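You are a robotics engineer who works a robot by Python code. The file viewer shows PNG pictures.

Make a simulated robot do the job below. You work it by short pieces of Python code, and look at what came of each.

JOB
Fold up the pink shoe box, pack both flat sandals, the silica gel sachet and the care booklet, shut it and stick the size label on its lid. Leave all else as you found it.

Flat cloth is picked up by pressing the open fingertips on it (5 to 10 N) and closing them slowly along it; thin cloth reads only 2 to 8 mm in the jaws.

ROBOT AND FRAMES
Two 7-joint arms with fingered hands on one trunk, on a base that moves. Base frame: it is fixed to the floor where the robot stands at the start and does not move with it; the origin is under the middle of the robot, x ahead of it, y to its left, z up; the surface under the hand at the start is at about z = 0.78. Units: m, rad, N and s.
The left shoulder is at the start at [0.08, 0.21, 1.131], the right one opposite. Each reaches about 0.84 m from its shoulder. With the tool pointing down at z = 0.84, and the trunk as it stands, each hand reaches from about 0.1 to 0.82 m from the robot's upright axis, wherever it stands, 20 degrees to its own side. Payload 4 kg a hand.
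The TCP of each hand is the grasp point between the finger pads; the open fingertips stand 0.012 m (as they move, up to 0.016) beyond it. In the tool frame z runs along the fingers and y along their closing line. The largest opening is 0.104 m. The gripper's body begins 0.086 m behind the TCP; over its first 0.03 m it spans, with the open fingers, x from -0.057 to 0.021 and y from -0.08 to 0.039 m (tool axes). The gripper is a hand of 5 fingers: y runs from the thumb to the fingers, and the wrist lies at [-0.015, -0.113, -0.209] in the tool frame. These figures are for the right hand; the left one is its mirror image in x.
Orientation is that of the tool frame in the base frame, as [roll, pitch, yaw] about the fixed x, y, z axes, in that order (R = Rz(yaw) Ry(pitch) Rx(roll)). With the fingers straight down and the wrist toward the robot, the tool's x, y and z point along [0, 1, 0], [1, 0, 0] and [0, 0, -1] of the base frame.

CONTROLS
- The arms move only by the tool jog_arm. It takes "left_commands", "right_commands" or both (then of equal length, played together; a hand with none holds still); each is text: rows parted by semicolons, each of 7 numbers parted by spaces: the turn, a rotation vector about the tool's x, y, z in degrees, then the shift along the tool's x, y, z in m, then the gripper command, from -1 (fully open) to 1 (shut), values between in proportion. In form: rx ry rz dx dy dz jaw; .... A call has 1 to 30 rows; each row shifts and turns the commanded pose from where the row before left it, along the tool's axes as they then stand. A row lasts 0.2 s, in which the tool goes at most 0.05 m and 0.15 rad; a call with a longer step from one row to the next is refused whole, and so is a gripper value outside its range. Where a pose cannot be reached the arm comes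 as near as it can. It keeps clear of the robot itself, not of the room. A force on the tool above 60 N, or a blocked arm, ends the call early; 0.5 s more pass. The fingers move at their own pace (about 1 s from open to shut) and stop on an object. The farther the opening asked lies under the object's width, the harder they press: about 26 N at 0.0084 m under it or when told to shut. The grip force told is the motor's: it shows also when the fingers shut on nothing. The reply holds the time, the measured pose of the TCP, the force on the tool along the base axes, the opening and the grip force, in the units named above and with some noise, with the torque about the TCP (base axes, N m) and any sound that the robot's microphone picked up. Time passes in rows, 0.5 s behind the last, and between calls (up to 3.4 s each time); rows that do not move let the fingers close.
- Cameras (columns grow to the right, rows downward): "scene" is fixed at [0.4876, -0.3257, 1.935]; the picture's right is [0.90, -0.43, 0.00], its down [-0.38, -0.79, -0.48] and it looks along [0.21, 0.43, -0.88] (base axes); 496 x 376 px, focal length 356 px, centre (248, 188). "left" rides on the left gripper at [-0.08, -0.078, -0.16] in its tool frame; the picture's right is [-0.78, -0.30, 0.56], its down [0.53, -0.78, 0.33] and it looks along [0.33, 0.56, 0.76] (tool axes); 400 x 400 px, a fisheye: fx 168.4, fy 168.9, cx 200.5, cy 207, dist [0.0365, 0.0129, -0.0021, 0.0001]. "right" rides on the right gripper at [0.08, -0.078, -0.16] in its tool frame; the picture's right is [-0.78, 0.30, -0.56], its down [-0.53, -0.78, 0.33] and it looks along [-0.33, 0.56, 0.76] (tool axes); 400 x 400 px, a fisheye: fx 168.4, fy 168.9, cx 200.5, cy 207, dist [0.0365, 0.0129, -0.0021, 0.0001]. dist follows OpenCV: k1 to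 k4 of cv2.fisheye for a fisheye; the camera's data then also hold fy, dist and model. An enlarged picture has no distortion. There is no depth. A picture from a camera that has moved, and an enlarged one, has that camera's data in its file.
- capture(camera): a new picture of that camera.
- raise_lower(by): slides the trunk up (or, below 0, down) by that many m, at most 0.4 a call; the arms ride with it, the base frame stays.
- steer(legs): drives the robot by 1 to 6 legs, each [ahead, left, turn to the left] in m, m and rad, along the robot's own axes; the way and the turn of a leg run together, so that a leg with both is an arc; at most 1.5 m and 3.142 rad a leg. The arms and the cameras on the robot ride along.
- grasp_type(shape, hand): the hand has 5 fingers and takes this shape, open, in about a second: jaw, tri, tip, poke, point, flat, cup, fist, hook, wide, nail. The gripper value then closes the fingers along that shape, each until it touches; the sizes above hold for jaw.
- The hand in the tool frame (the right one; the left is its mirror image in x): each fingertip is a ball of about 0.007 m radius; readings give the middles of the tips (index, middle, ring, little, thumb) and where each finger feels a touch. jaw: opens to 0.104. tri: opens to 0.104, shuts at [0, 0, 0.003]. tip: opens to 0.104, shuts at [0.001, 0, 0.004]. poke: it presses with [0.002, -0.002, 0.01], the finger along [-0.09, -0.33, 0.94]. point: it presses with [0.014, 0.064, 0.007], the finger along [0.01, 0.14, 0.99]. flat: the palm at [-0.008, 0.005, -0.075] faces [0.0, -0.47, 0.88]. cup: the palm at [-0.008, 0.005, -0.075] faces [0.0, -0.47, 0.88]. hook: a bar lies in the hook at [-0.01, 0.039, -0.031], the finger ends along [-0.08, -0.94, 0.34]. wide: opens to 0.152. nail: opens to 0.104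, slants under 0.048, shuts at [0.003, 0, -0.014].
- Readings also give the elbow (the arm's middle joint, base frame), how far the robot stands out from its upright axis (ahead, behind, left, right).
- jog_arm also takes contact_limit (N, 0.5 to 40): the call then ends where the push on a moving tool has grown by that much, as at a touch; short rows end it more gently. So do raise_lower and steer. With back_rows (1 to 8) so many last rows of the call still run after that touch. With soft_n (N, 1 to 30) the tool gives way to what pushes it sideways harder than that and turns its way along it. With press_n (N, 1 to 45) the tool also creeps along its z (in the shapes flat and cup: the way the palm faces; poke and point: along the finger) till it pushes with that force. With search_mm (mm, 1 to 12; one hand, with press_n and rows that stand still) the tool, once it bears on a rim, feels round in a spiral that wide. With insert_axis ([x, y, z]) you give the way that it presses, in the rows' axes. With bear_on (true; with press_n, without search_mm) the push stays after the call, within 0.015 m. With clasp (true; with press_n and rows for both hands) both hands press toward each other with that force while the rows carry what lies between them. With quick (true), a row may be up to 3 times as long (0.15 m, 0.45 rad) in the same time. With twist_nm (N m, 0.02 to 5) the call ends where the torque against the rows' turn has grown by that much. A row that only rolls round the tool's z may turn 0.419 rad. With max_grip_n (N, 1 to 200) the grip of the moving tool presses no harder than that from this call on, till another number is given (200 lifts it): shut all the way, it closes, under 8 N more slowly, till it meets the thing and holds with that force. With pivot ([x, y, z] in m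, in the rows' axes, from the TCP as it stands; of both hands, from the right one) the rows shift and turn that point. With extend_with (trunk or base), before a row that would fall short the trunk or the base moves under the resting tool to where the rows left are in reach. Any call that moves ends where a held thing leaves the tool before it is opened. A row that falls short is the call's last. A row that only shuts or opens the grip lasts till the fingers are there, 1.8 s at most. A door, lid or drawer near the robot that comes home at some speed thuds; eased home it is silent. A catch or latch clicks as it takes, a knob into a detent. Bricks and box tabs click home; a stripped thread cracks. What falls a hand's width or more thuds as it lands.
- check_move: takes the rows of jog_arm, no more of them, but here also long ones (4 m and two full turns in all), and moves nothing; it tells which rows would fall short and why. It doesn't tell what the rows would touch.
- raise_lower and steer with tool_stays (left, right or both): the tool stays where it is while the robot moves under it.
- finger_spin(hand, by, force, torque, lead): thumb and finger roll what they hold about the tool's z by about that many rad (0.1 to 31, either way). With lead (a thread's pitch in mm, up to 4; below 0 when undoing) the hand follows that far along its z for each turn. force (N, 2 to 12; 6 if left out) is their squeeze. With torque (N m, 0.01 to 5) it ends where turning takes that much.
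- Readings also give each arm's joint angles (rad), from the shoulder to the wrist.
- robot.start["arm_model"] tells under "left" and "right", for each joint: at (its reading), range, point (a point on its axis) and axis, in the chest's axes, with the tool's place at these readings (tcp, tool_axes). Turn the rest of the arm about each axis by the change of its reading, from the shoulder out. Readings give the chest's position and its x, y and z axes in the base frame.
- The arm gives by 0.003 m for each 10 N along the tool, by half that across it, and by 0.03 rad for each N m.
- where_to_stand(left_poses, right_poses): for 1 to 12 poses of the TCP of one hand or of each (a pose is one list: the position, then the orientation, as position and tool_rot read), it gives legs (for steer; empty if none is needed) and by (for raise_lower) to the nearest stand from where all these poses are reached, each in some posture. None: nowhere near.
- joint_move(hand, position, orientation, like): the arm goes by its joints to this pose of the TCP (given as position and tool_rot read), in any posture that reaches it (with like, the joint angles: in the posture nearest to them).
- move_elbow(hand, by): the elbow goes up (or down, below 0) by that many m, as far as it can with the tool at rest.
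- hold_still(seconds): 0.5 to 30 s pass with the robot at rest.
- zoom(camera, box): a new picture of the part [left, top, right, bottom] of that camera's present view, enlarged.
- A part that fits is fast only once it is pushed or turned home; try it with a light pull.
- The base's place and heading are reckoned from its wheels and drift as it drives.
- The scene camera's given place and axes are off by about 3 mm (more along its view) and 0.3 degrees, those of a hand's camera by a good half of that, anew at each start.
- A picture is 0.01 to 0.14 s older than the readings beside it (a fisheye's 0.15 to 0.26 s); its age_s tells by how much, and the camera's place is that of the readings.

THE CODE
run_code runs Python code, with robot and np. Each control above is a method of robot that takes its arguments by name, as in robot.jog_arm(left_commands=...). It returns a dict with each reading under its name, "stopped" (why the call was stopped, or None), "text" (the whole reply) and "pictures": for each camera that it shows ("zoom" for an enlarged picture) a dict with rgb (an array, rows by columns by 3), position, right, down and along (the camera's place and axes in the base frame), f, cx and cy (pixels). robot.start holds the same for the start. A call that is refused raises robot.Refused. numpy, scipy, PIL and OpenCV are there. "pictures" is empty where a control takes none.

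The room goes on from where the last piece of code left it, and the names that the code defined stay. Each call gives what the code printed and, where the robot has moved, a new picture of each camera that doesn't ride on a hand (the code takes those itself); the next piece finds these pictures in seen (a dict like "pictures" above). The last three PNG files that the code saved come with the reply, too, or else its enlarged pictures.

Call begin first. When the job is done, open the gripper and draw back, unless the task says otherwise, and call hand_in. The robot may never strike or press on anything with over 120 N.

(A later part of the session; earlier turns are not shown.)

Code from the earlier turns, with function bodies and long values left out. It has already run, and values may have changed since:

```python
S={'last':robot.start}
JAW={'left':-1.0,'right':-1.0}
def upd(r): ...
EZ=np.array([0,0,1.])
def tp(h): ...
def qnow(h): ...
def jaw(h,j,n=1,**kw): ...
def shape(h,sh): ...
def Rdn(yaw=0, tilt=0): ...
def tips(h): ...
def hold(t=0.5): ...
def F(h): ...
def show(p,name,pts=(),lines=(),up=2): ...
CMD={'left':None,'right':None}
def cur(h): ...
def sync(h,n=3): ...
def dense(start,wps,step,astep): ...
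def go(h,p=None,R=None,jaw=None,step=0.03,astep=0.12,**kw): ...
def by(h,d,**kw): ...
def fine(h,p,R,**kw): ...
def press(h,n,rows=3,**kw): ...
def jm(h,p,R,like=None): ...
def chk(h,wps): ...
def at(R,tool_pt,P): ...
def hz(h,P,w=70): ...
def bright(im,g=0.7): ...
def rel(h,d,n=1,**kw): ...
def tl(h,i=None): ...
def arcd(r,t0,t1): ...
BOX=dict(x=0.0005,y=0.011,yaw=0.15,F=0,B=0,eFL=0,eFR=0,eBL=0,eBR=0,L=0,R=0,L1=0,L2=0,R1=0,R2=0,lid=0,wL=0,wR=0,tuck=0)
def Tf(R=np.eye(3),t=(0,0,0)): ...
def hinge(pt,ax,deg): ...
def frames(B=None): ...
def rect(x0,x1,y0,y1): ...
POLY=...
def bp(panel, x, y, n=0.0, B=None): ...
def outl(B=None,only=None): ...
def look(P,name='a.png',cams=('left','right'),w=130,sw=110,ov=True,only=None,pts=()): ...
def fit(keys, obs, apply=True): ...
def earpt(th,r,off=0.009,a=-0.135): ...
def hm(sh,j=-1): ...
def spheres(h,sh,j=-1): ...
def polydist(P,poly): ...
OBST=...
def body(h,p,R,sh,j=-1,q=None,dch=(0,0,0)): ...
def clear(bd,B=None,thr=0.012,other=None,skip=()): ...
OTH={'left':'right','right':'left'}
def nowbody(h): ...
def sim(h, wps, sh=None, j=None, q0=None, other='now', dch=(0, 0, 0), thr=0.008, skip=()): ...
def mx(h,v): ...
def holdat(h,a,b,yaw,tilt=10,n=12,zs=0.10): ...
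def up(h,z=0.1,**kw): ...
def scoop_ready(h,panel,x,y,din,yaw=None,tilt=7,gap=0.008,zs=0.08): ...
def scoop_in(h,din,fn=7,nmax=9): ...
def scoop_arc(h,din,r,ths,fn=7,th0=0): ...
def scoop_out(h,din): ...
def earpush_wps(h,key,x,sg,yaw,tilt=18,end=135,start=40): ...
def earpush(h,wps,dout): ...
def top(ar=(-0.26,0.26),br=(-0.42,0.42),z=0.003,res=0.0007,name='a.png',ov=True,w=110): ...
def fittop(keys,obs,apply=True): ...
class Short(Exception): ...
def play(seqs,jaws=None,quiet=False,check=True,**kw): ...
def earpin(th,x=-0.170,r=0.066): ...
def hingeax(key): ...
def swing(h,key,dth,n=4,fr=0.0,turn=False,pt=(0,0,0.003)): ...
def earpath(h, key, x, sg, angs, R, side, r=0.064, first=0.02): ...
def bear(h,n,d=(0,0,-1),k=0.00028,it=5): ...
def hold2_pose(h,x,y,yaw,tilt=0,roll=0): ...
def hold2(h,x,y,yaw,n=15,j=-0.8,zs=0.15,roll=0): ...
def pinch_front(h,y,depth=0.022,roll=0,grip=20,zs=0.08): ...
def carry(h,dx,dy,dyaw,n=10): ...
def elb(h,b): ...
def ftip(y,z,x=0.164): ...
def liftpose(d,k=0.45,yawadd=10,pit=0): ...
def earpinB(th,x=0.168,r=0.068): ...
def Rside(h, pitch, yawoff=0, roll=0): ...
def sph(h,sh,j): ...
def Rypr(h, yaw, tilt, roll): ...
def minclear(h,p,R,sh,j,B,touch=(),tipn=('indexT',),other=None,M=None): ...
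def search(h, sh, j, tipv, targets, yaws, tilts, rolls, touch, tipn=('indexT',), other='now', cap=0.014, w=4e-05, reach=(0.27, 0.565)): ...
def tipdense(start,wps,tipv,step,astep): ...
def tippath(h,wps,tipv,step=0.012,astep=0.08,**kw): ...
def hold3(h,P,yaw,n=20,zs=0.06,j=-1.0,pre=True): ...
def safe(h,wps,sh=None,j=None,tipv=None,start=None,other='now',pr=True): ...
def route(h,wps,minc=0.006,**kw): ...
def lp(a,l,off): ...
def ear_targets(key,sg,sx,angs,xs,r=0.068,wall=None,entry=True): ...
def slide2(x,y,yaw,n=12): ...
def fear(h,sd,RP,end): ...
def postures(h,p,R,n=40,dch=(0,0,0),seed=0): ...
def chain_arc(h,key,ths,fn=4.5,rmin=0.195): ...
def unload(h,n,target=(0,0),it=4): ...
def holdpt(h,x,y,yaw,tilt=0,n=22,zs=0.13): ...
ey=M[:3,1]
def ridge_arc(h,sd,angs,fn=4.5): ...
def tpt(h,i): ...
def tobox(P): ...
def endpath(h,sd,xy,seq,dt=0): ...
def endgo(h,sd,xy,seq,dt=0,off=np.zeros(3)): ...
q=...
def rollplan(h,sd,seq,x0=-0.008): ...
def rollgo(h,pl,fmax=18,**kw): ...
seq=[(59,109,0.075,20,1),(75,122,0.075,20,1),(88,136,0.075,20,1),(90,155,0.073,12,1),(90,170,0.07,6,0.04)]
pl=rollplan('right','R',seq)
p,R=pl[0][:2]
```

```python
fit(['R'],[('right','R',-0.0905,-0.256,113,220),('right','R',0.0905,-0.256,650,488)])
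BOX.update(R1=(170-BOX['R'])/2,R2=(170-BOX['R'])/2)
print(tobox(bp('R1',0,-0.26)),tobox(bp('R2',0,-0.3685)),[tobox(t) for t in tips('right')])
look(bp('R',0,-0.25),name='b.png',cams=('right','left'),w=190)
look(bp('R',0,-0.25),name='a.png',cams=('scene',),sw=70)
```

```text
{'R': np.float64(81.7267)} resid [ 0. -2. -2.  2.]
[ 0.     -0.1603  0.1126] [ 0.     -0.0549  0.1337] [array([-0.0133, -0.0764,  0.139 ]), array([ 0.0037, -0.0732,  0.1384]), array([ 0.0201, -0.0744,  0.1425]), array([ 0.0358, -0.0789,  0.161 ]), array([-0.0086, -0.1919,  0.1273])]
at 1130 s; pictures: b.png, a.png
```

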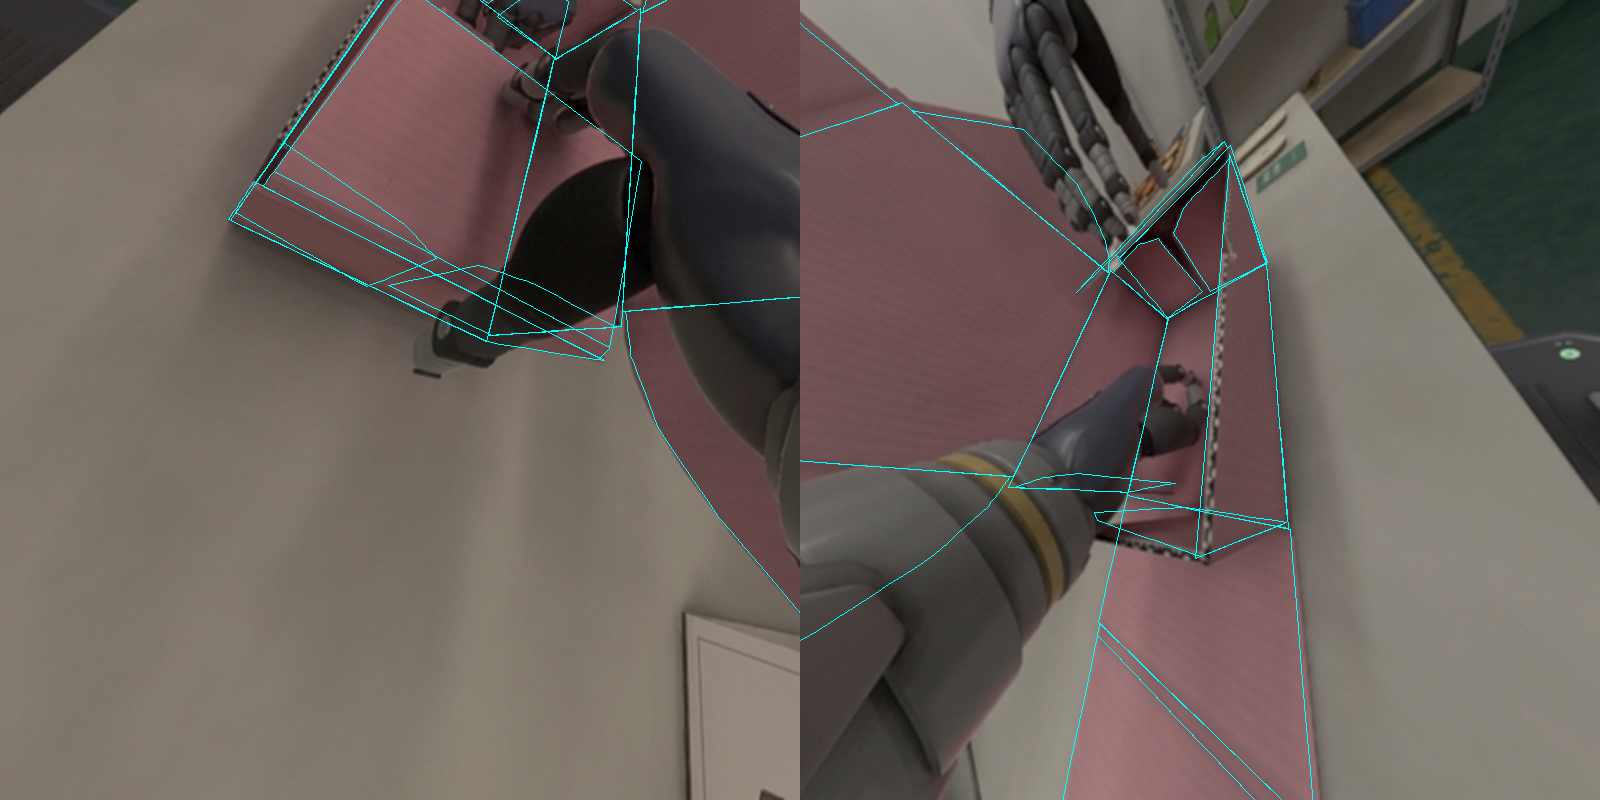

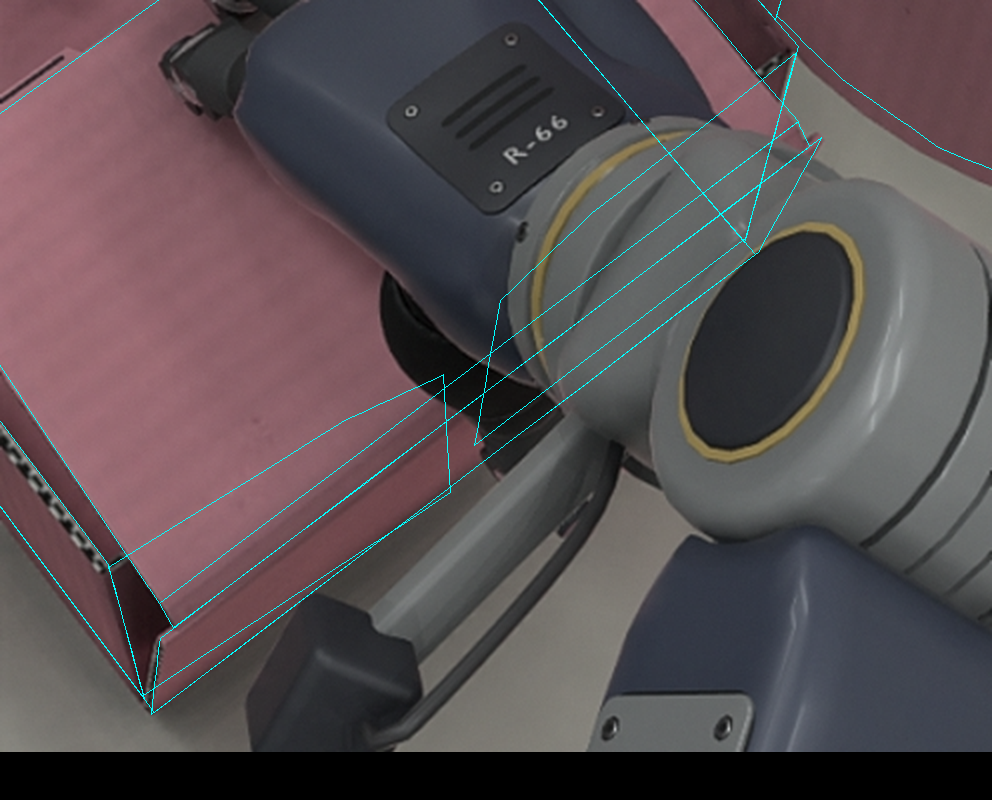

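```python
seq=[(90,173,0.07,20,0.03),(90,181,0.07,21,0.02),(90,183,0.07,21,0.001),(90,195,0.07,16,0.0005),(90,208,0.07,11,0.0005)]
pl=rollplan('right','R',seq); q=qnow('right')
for p,R,ch,j in pl:
    print('j %.2f'%j,end=' '); q=sim('right',[(p,R,ch)],'jaw',j,q0=q,thr=0.008)
rollgo('right',pl)
look(bp('R',0,-0.25),name='b.png',cams=('right','left'),w=150)
```

```text
j -1.00 [-0.051 -0.119  0.116] {'R': 90, 'R1': 41.5, 'R2': 41.5} q [ 0.9  1.  -1.4  1.3  1.9 -1.3 -1.4]  ['R2/middleT -1']
j -0.85 [-0.051 -0.113  0.106] {'R': 90, 'R1': 45.5, 'R2': 45.5} q [ 0.9  0.9 -1.4  1.3  1.9 -1.3 -1.4]  ['R2/middleT -1']
j -0.47 [-0.051 -0.104  0.107] {'R': 90, 'R1': 46.5, 'R2': 46.5} q [ 0.9  0.9 -1.3  1.3  1.8 -1.3 -1.4]  ['eFR/thumbT -1', 'R/thumbT 1', 'R1/thumbM 6', 'R2/middleT -1']
j -0.41 [-0.051 -0.103  0.096] {'R': 90, 'R1': 52.5, 'R2': 52.5} q [ 0.9  0.9 -1.3  1.3  1.7 -1.3 -1.3]  ['eFR/thumbT -1', 'R/thumbT 0', 'R1/thumbM 5', 'R2/middleT -1']
j -0.31 [-0.051 -0.105  0.084] {'R': 90, 'R1': 59.0, 'R2': 59.0} q [ 0.8  0.9 -1.4  1.3  1.7 -1.3 -1.2]  ['eFR/thumbT -2', 'R/thumbT 0', 'R1/thumbM 4', 'R2/middleT -1']
{'R': 90, 'R1': 41.5, 'R2': 41.5} F [-0.   0.6  0.3] [-1.8  0.3 25. ] gap 0.0964 0.1 [None, [0.003, -0.069, 0.127], None, None, None]
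{'R': 90, 'R1': 45.5, 'R2': 45.5} F [0.3 0.8 1.5] [-0.1  0.8 23.3] gap 0.0944 0.1 [None, [0.003, -0.071, 0.117], None, None, None]
  !! right off by [ 0.001  -0.007  -0.0037] 0.006 F [  0.3 -11.9   0. ]
{'R': 90, 'R1': 46.5, 'R2': 46.5} F [  0.3 -11.9   0. ] [-1.1  2.7 26.7] gap 0.0673 17.4 [[-0.012, -0.091, 0.105], None, None, None, [-0.008, -0.148, 0.086]]
{'R': 90, 'R1': 52.5, 'R2': 52.5} F [-0.7 -2.8  2.8] [ 0.1  0.7 25.1] gap 0.0776 4.7 [[-0.013, -0.08, 0.096], None, None, None, [-0.006, -0.147, 0.079]]
{'R': 90, 'R1': 59.0, 'R2': 59.0} F [0.3 0.7 0.8] [-0.2 -1.6  6.3] gap 0.0696 0.1 [None, [0.005, -0.075, 0.081], None, None, None]
halt
at 1139 s; pictures: scene, b.png
```

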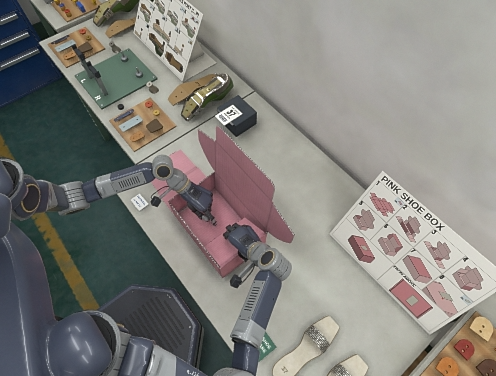

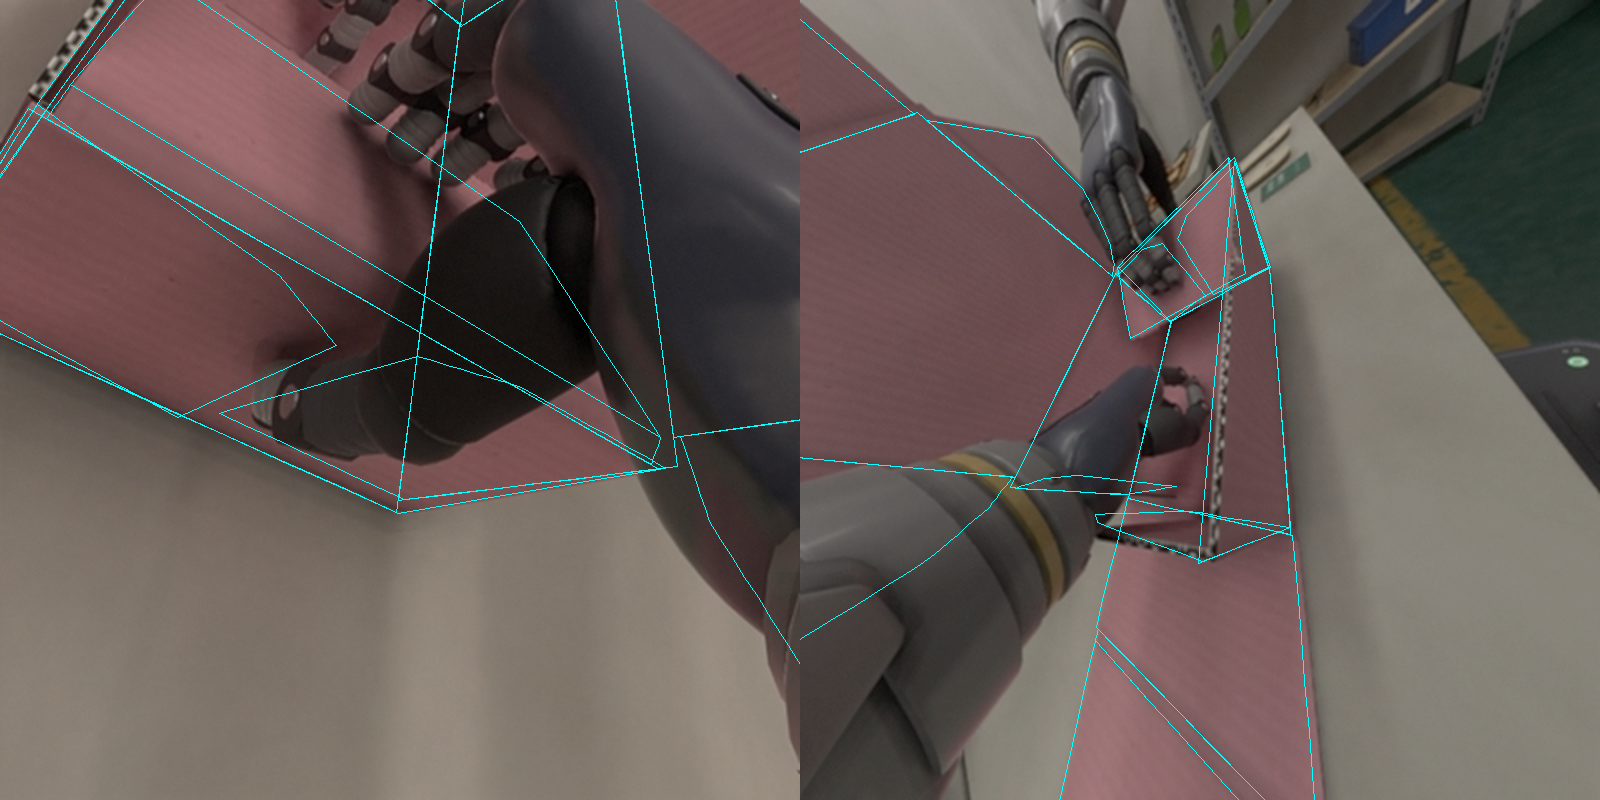

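```python
r=S['last']; print(r['stopped']); print(r['text'][:900])
hold(0.5); r=S['last']; print(F('left').round(1),F('right').round(1),r.get('left_touch'),r.get('right_touch'),[tobox(t) for t in tips('right')],tobox(tips('left')[0]),r['right_finger_gap'],JAW,r['chest position'] if 'chest position' in r else '')
look(bp('R',0,-0.25),name='a.png',cams=('scene',),sw=90)
```

```text
stopped in row 2 (right hand): the held thing left the tool; the commanded pose is now the measured one
clock: 1139.0
left_position: [0.5677, 0.2212, 0.7868]
left_tool_rot: [3.05, 0.012, 0.664]
left_wrist_force: [0.2, -1.6, 6.3]
left_moment: [-0.35, -0.18, -0.01]
left_finger_gap: 0.096
left_grasp_force: 0.0
left_shape: point
left_fingertips: [[-0.0122, 0.0524, 0.0029], [0.0111, -0.0071, -0.0574], [0.0252, -0.0106, -0.0629], [0.0369, -0.0103, -0.0669], [-0.018, 0.0302, -0.0272]]
left_touch: [[-0.0164, 0.0559, 0.0092], -, -, -, -]
left_joint angles: [0.791, 0.482, -1.155, 1.431, 1.011, -1.147, -0.915]
left_elbow: [0.2011, 0.3736, 0.9434]
right_position: [0.6153, 0.0358, 0.864]
right_tool_rot: [2.943, 0.001, -2.915]
right_wrist_force: [0.1, 0.7, 0.8]
right_moment: [0.06, 0.01, -0.02]
right_finger_gap: 0.0696
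right_grasp_force: 0.1
right_shape: jaw
right_fingertips: [[0.006, 0.0441, 0.0042], [-0.0107, 0.0406, 0.0038], [-0.0275, 0.0411, 0.0], [-0.0422, 0.0407, -0.0114], [-0.0004, -0.0423, 0.003
[-0.1  0.9  7.1] [-0.6  0.2  1.4] [[-0.0163, 0.0563, 0.0092], None, None, None, None] [[0.0057, 0.0383, 0.0089], [-0.0121, 0.0404, 0.0106], None, None, None] [array([-0.0117, -0.0739,  0.0873]), array([ 0.0047, -0.0729,  0.0882]), array([ 0.0215, -0.0745,  0.0917]), array([ 0.0362, -0.0771,  0.1028]), array([-0.0057, -0.1556,  0.0722])] [-0.0017  0.0229  0.0086] 0.0686 {'left': -1.0, 'right': np.float64(-0.3074038168081312)} [0.1276, 0.0264, 1.2176]
at 1140 s; pictures: scene, a.png
```

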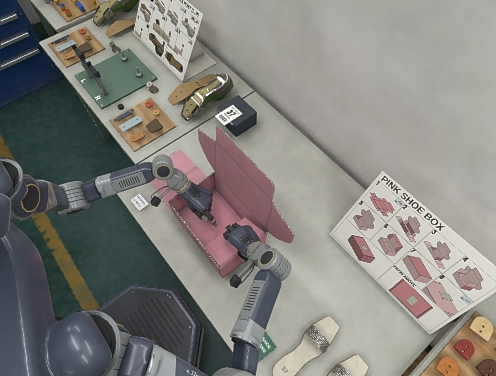

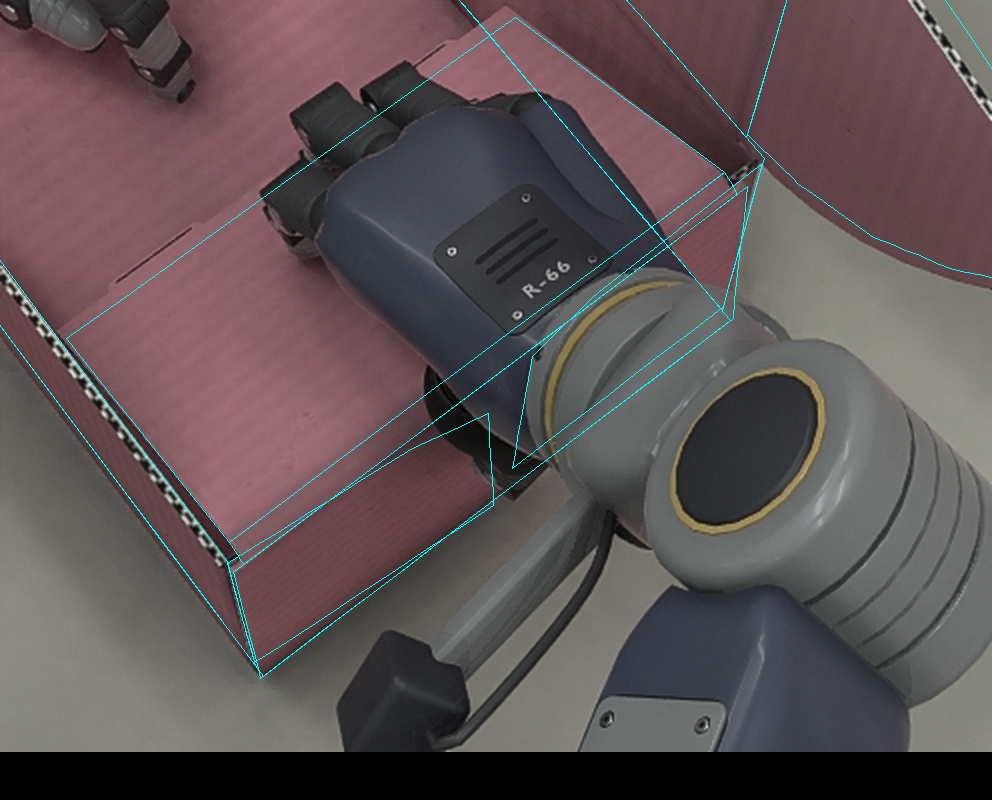

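```python
print(bear('left',14))
def rollgo2(h,pl,fmax=18,**kw):
    for p,R,ch,j in pl:
        ps=dense(cur(h),[(p,R)],0.007,0.06); js=[JAW[h]]*len(ps)+[j,j]; ps=ps+[ps[-1]]*2
        r=play({h:ps},jaws={h:js},quiet=False,**kw)
        if r['stopped'] and 'left the tool' in r['stopped']:
            sync(h); ps=dense(cur(h),[(p,R)],0.007,0.06); r=play({h:ps+[ps[-1]]},jaws={h:j},**kw)
        BOX.update(ch)
        tt=[None if t is None else tobox(tpt(h,i)).round(3).tolist() for i,t in enumerate(r.get(h+'_touch') or [])]
        print(ch,'F',F(h).round(1),F(OTH[h]).round(1),'gap',r[h+'_finger_gap'],r[h+'_grasp_force'],tt)
        if r['stopped'] or np.linalg.norm(F(h))>fmax: print('halt',r['stopped']); return False
    return True
seq=[(90,216,0.07,8,0.0005),(90,225,0.07,5,0.0005),(90,234,0.069,2,0.0005),(90,243,0.068,0,0.0005),(90,251,0.067,0,0.0005)]
rollgo2('right',rollplan('right','R',seq))
look(bp('R',0,-0.2),name='b.png',cams=('right','left'),w=110)
```

```text
[-0.1  0.8 11.4]
{'R': 90, 'R1': 63.0, 'R2': 63.0} F [ 0.8 -1.1  0.5] [ 0.2  0.6 12. ] gap 0.0597 0.1 [[-0.015, -0.086, 0.077], None, [0.019, -0.092, 0.078], None, [-0.009, -0.149, 0.071]]
{'R': 90, 'R1': 67.5, 'R2': 67.5} F [-0.4 -3.2  0.4] [-0.4  1.8  2.8] gap 0.052 5.9 [[-0.014, -0.094, 0.065], None, None, None, [-0.007, -0.149, 0.063]]
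{'R': 90, 'R1': 72.0, 'R2': 72.0} F [ 0.5 -1.4  1. ] [0.7 1.4 1.3] gap 0.044 1.3 [[-0.014, -0.102, 0.058], [0.003, -0.101, 0.058], None, None, [-0.008, -0.148, 0.06]]
{'R': 90, 'R1': 76.5, 'R2': 76.5} F [ 0.8 -2.3  1.6] [0.1 1.4 2.5] gap 0.0365 2.9 [[-0.012, -0.111, 0.052], None, None, None, [-0.006, -0.15, 0.054]]
{'R': 90, 'R1': 80.5, 'R2': 80.5} F [-0.2 -0.1  0.8] [ 0.5 -0.1  0.9] gap 0.0289 2.0 [[-0.014, -0.119, 0.048], None, None, None, [-0.009, -0.145, 0.051]]
at 1156 s; pictures: scene, b.png
```

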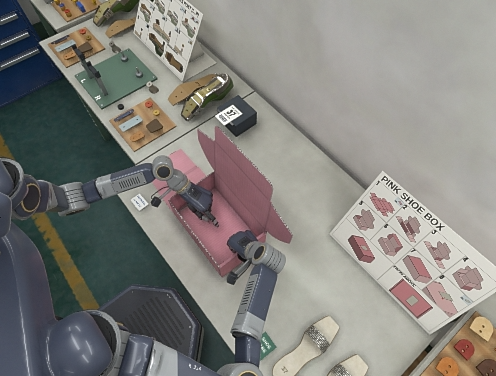

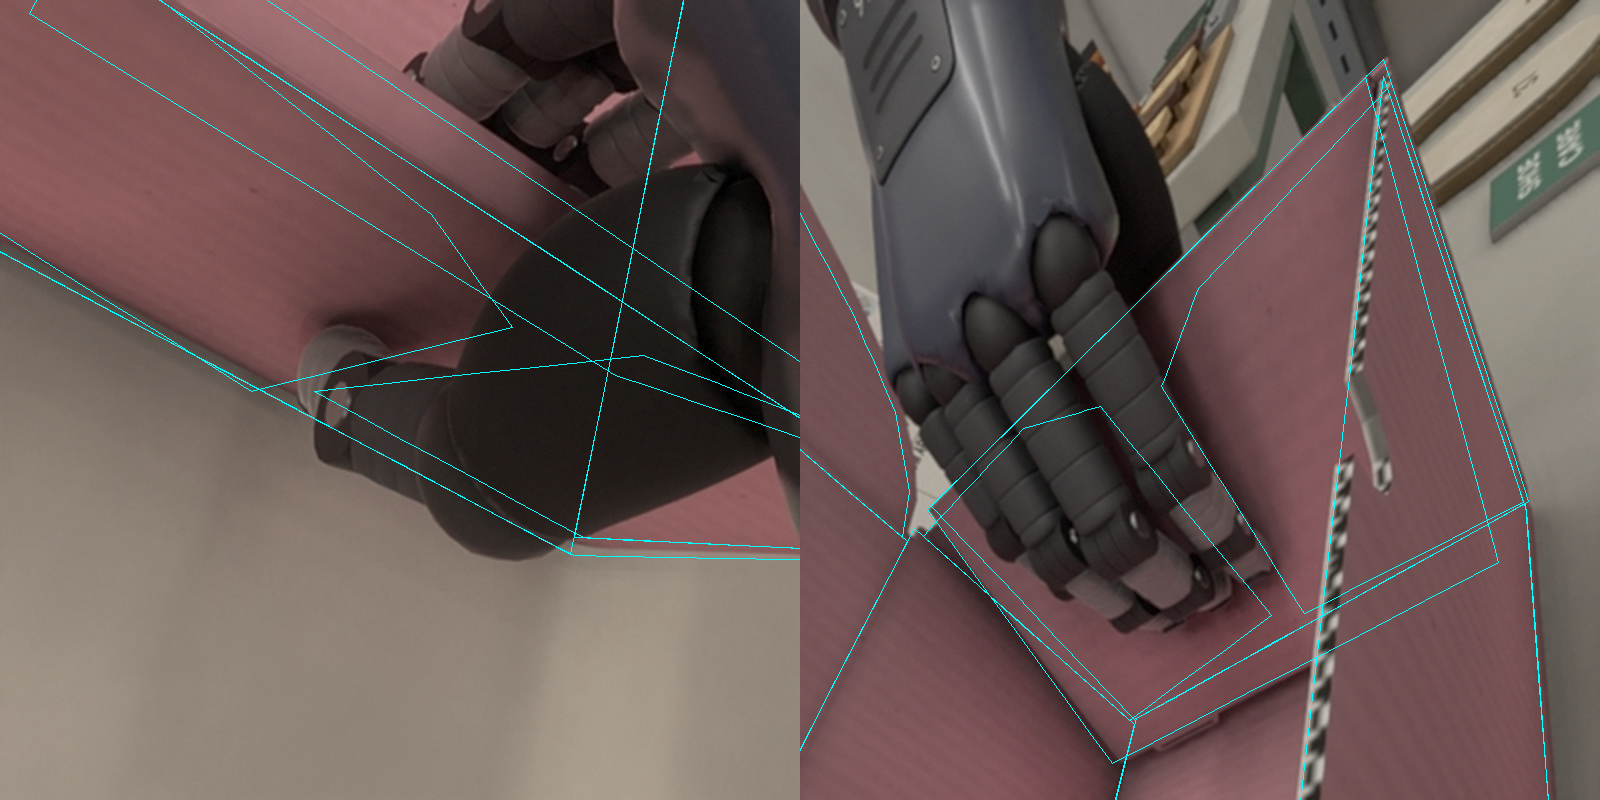

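```python
def squeeze(h,sd,gaps,grip=25):
    sg=1 if sd=='L' else -1
    for g in gaps:
        g0=S['last'][h+'_finger_gap']; j=min(1,1-g/0.052); d=max(0,(g0-max(g,0.010))/2)
        p,R=tp(h); dl=R.T@(ey*sg*d)
        r=upd(robot.jog_arm(**{h+'_commands':'0 0 0 %.5f %.5f %.5f %.4f;'%(*dl,JAW[h])+';'.join(['0 0 0 0 0 0 %.4f'%j]*3)},max_grip_n=grip)); JAW[h]=j; CMD[h]=None
        tt=[None if t is None else tobox(tpt(h,i)).round(3).tolist() for i,t in enumerate(r.get(h+'_touch') or [])]
        print(g,'F',F(h).round(1),'gap',r[h+'_finger_gap'],r[h+'_grasp_force'],tt,r['stopped'],[l for l in r['text'].split('\n') if 'sound' in l or 'heard' in l or 'click' in l])
squeeze('right','R',[0.021,0.014,0.007,0.0])
look(bp('R',0,-0.2),name='b.png',cams=('right','left'),w=110)
```

```text
0.021 F [-0.9 -1.7 -0.1] gap 0.0218 19.3 [[-0.013, -0.125, 0.05], [0.003, -0.126, 0.05], None, None, [-0.008, -0.141, 0.053]] stopped in row 2 (right hand): the held thing left the tool; the commanded pose is now the measured one []
0.014 F [0.3 1.6 1.8] gap 0.0151 6.1 [[-0.015, -0.13, 0.047], [0.002, -0.131, 0.048], None, [0.034, -0.132, 0.064], [-0.01, -0.146, 0.05]] None []
0.007 F [ 0.5 -0.1 -0.2] gap 0.0103 13.2 [[-0.016, -0.134, 0.05], [0.001, -0.134, 0.049], [0.016, -0.135, 0.054], [0.033, -0.134, 0.065], [-0.01, -0.143, 0.052]] None []
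0.0 F [-0.  -0.5  0.3] gap 0.009 25.5 [[-0.017, -0.135, 0.05], [0.002, -0.136, 0.049], [0.02, -0.136, 0.053], [0.034, -0.137, 0.064], [-0.009, -0.146, 0.051]] None []
at 1162 s; pictures: scene, b.png
```

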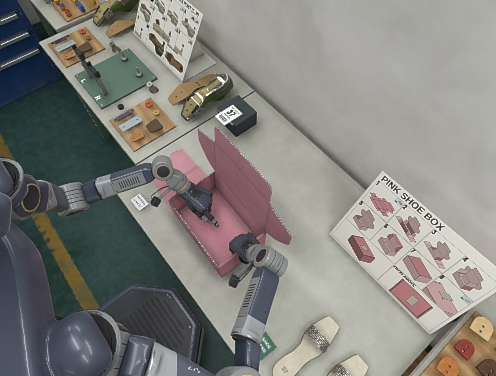

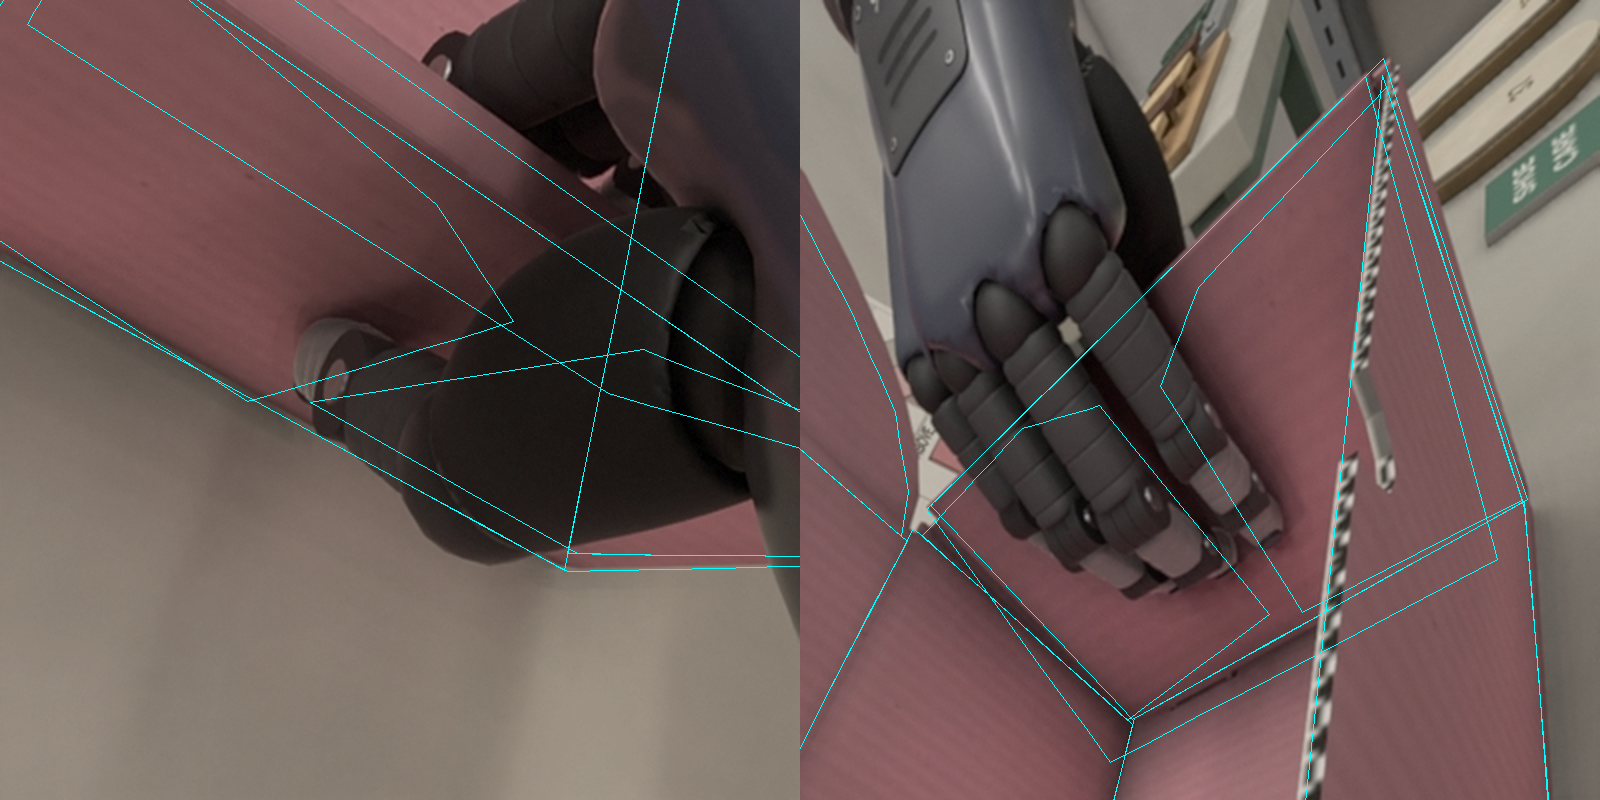

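```python
KNOWN=('clock','left_','right_','left joints','right joints','trunk travel','robot x','stands out','chest ')
def upd(r):
    if 'left_position' in r: S['last']=r
    ex_=[l for l in r['text'].split('\n') if l.strip() and not l.startswith(KNOWN)]
    if ex_: print('   ## t=%s'%r.get('clock'),' | '.join(ex_)[:300])
    return r
for j in [0.72,0.55,0.35]:
    r=jaw('right',j,2); print(j,r['right_finger_gap'],r['right_grasp_force'],r.get('right_touch'),F('right').round(1))
look(bp('R',0,-0.17),name='b.png',cams=('left',),w=80,ov=False)
```

```text
0.72 0.0154 0.1 [[0.0087, 0.006, 0.0032], None, None, None, None] [ 0.   0.8 -0.4]
0.55 0.0237 0.2 None [ 0.1 -0.4  0.7]
0.35 0.033 0.2 None [0.3 0.3 1.4]
at 1165 s; pictures: scene, b.png
```

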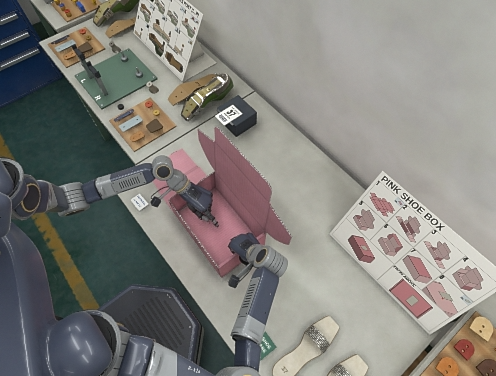

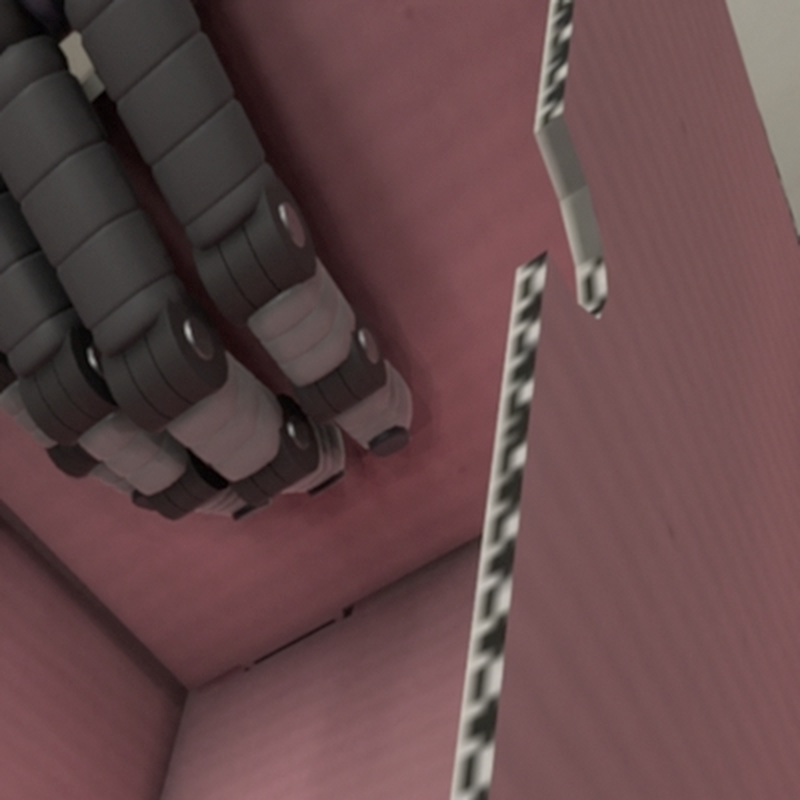

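```python
BOX.update(R=90,R1=90,R2=90)
jaw('right',0.1,2)
rel('right',EZ*0.10,5)
rel('left',EZ*0.01,2); rel('left',EZ*0.05,3)
print(S['last']['left_fingertips'][0],tp('left')[0],tp('right')[0])
p,R=tp('right'); go('right',p+EZ*0.05-ey*0.06,R)
look(bp('base',0,-0.11),name='b.png',cams=('left','right'),w=120,ov=False)
look(bp('base',0,0.0)+[0,0,0.05],name='a.png',cams=('scene',),sw=170)
```

```text
[-0.0138, 0.0631, -0.0004] [-0.0527  0.0881  0.0613] [-0.0521 -0.1312  0.1563]
at 1171 s; pictures: scene, b.png, a.png
```

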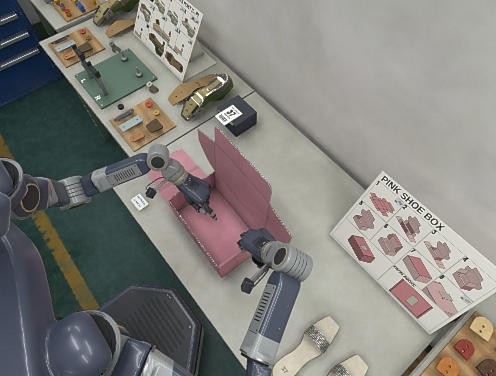

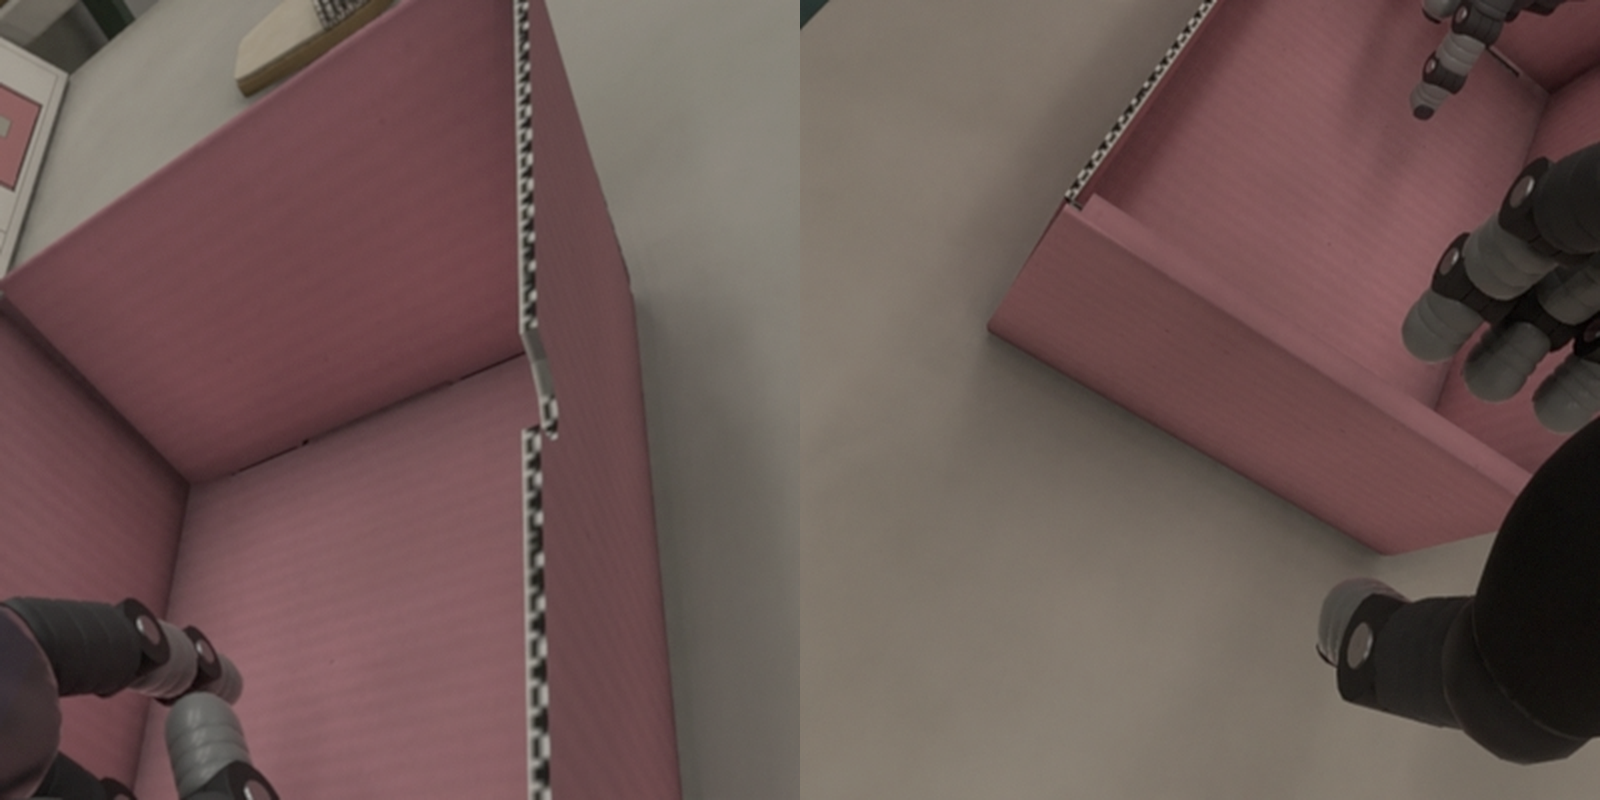

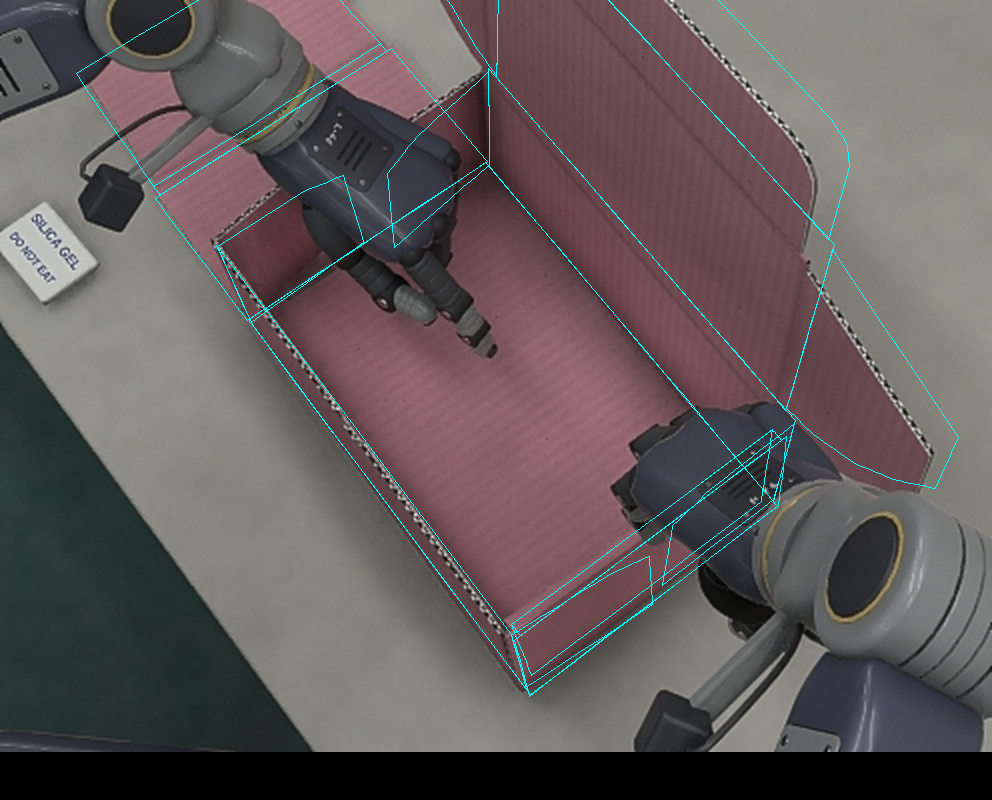

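```python
fit(['x','y','yaw','B'],[('scene','F',-0.197,0.143,214,240),('scene','F',-0.197,-0.143,504,628),('scene','B',0.1985,0.143,483,66),('scene','wR',0.332,-0.235,933,454),('scene','R',-0.0905,-0.147,523,690),('scene','L',0.0905,0.256,390,46)])
p,R=tp('left'); route('left',[(p+EZ*0.11,R)])
print(OBST)
look(bp('L',0,0.2),name='a.png',cams=('scene','left'),sw=150,w=190)
```

```text
{'x': np.float64(-0.0407), 'y': np.float64(0.0145), 'yaw': np.float64(-1.7601), 'B': np.float64(87.2651)} resid [ 1. -1.  0.  2. -2.  3. -1. -3. -1.  2.  2. -2.]
clear: ['26 eBL/littleM']
{'disp': ([0.25, 0.285, 0], [0.37, 0.41, 0.085]), 'board': ([0.24, -0.72, 0], [0.46, -0.235, 0.33]), 'wall': ([0.48, -2, -1], [1, 2, 2]), 'sandals': ([-0.22, -0.64, 0], [0.06, -0.415, 0.045]), 'table': ([-0.248, -2, -0.04], [0.48, 2, 0]), 'nbL': ([-0.11, 0.46, 0], [0.4, 1.0, 0.07]), 'sachet': ([-0.225, 0.245, 0], [-0.16, 0.32, 0.01]), 'booklet': ([-0.21, -0.405, 0], [-0.125, -0.338, 0.005])}
at 1172 s; pictures: scene, a.png
```

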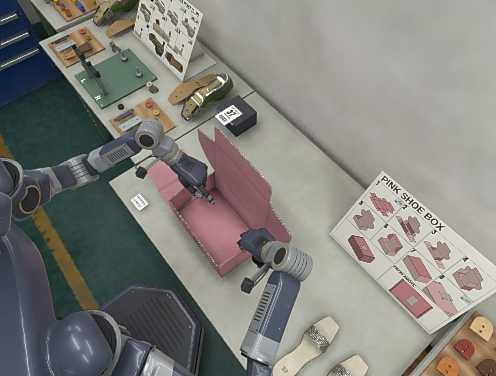

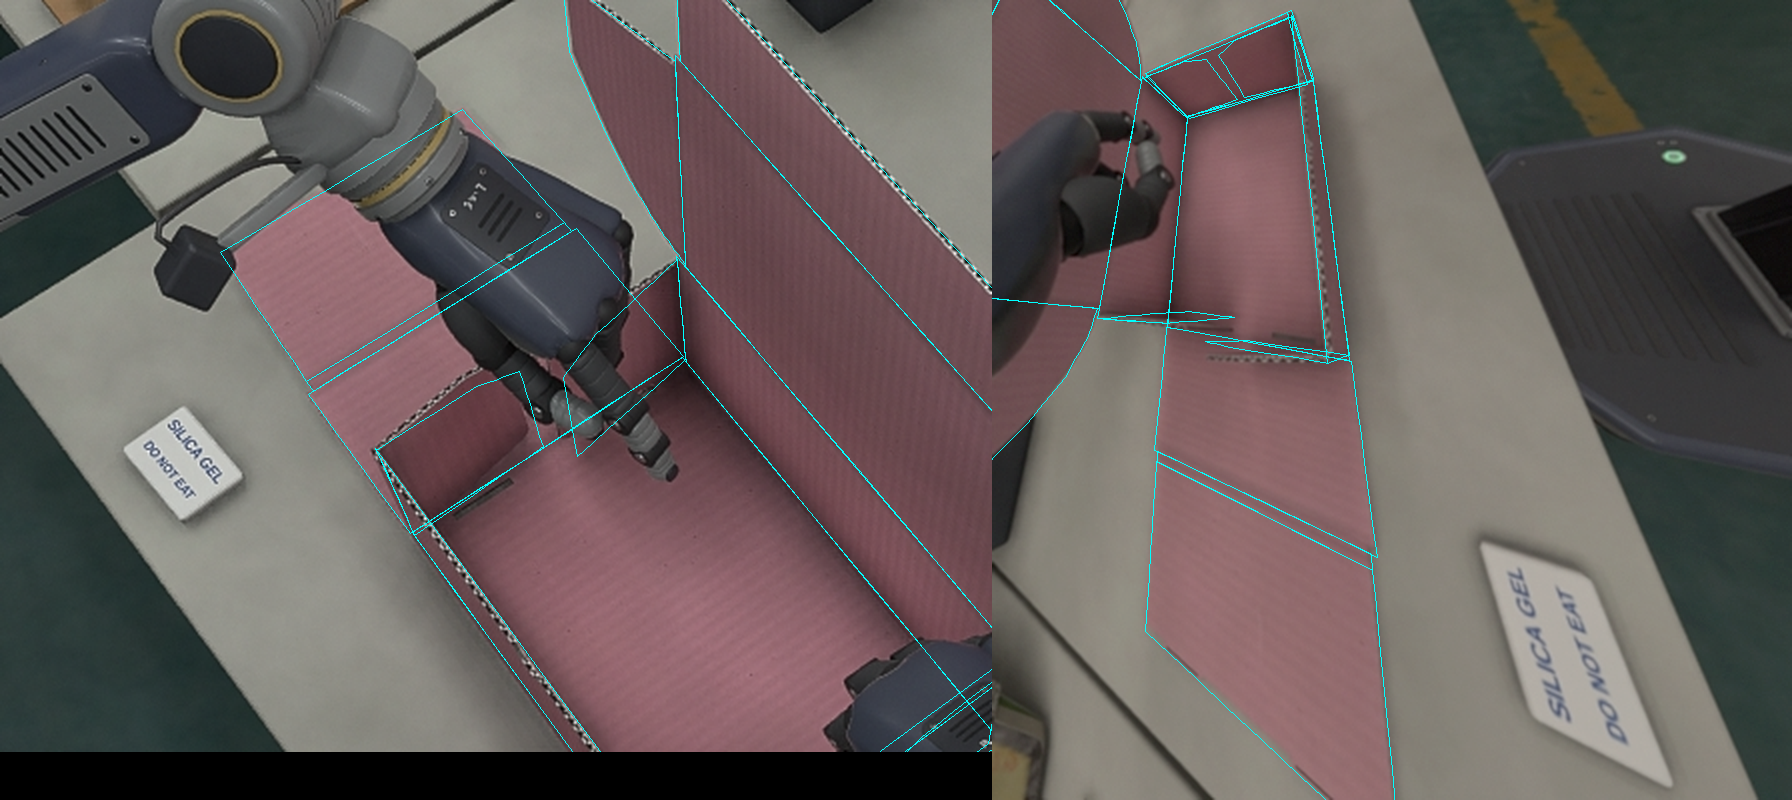

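```python
print(POLY['eBL'],POLY['eFL'])
look(bp('base',0,0.143)+[0,0,0.08],name='a.png',cams=('left','right'),w=90)
```

```text
[(0.0925, 0.143), (0.0925, 0.228), (0.179, 0.228), (0.191, 0.203), (0.195, 0.143)] [(-0.0925, 0.143), (-0.0925, 0.228), (-0.179, 0.228), (-0.191, 0.203), (-0.195, 0.143)]
at 1172 s; pictures: a.png
```

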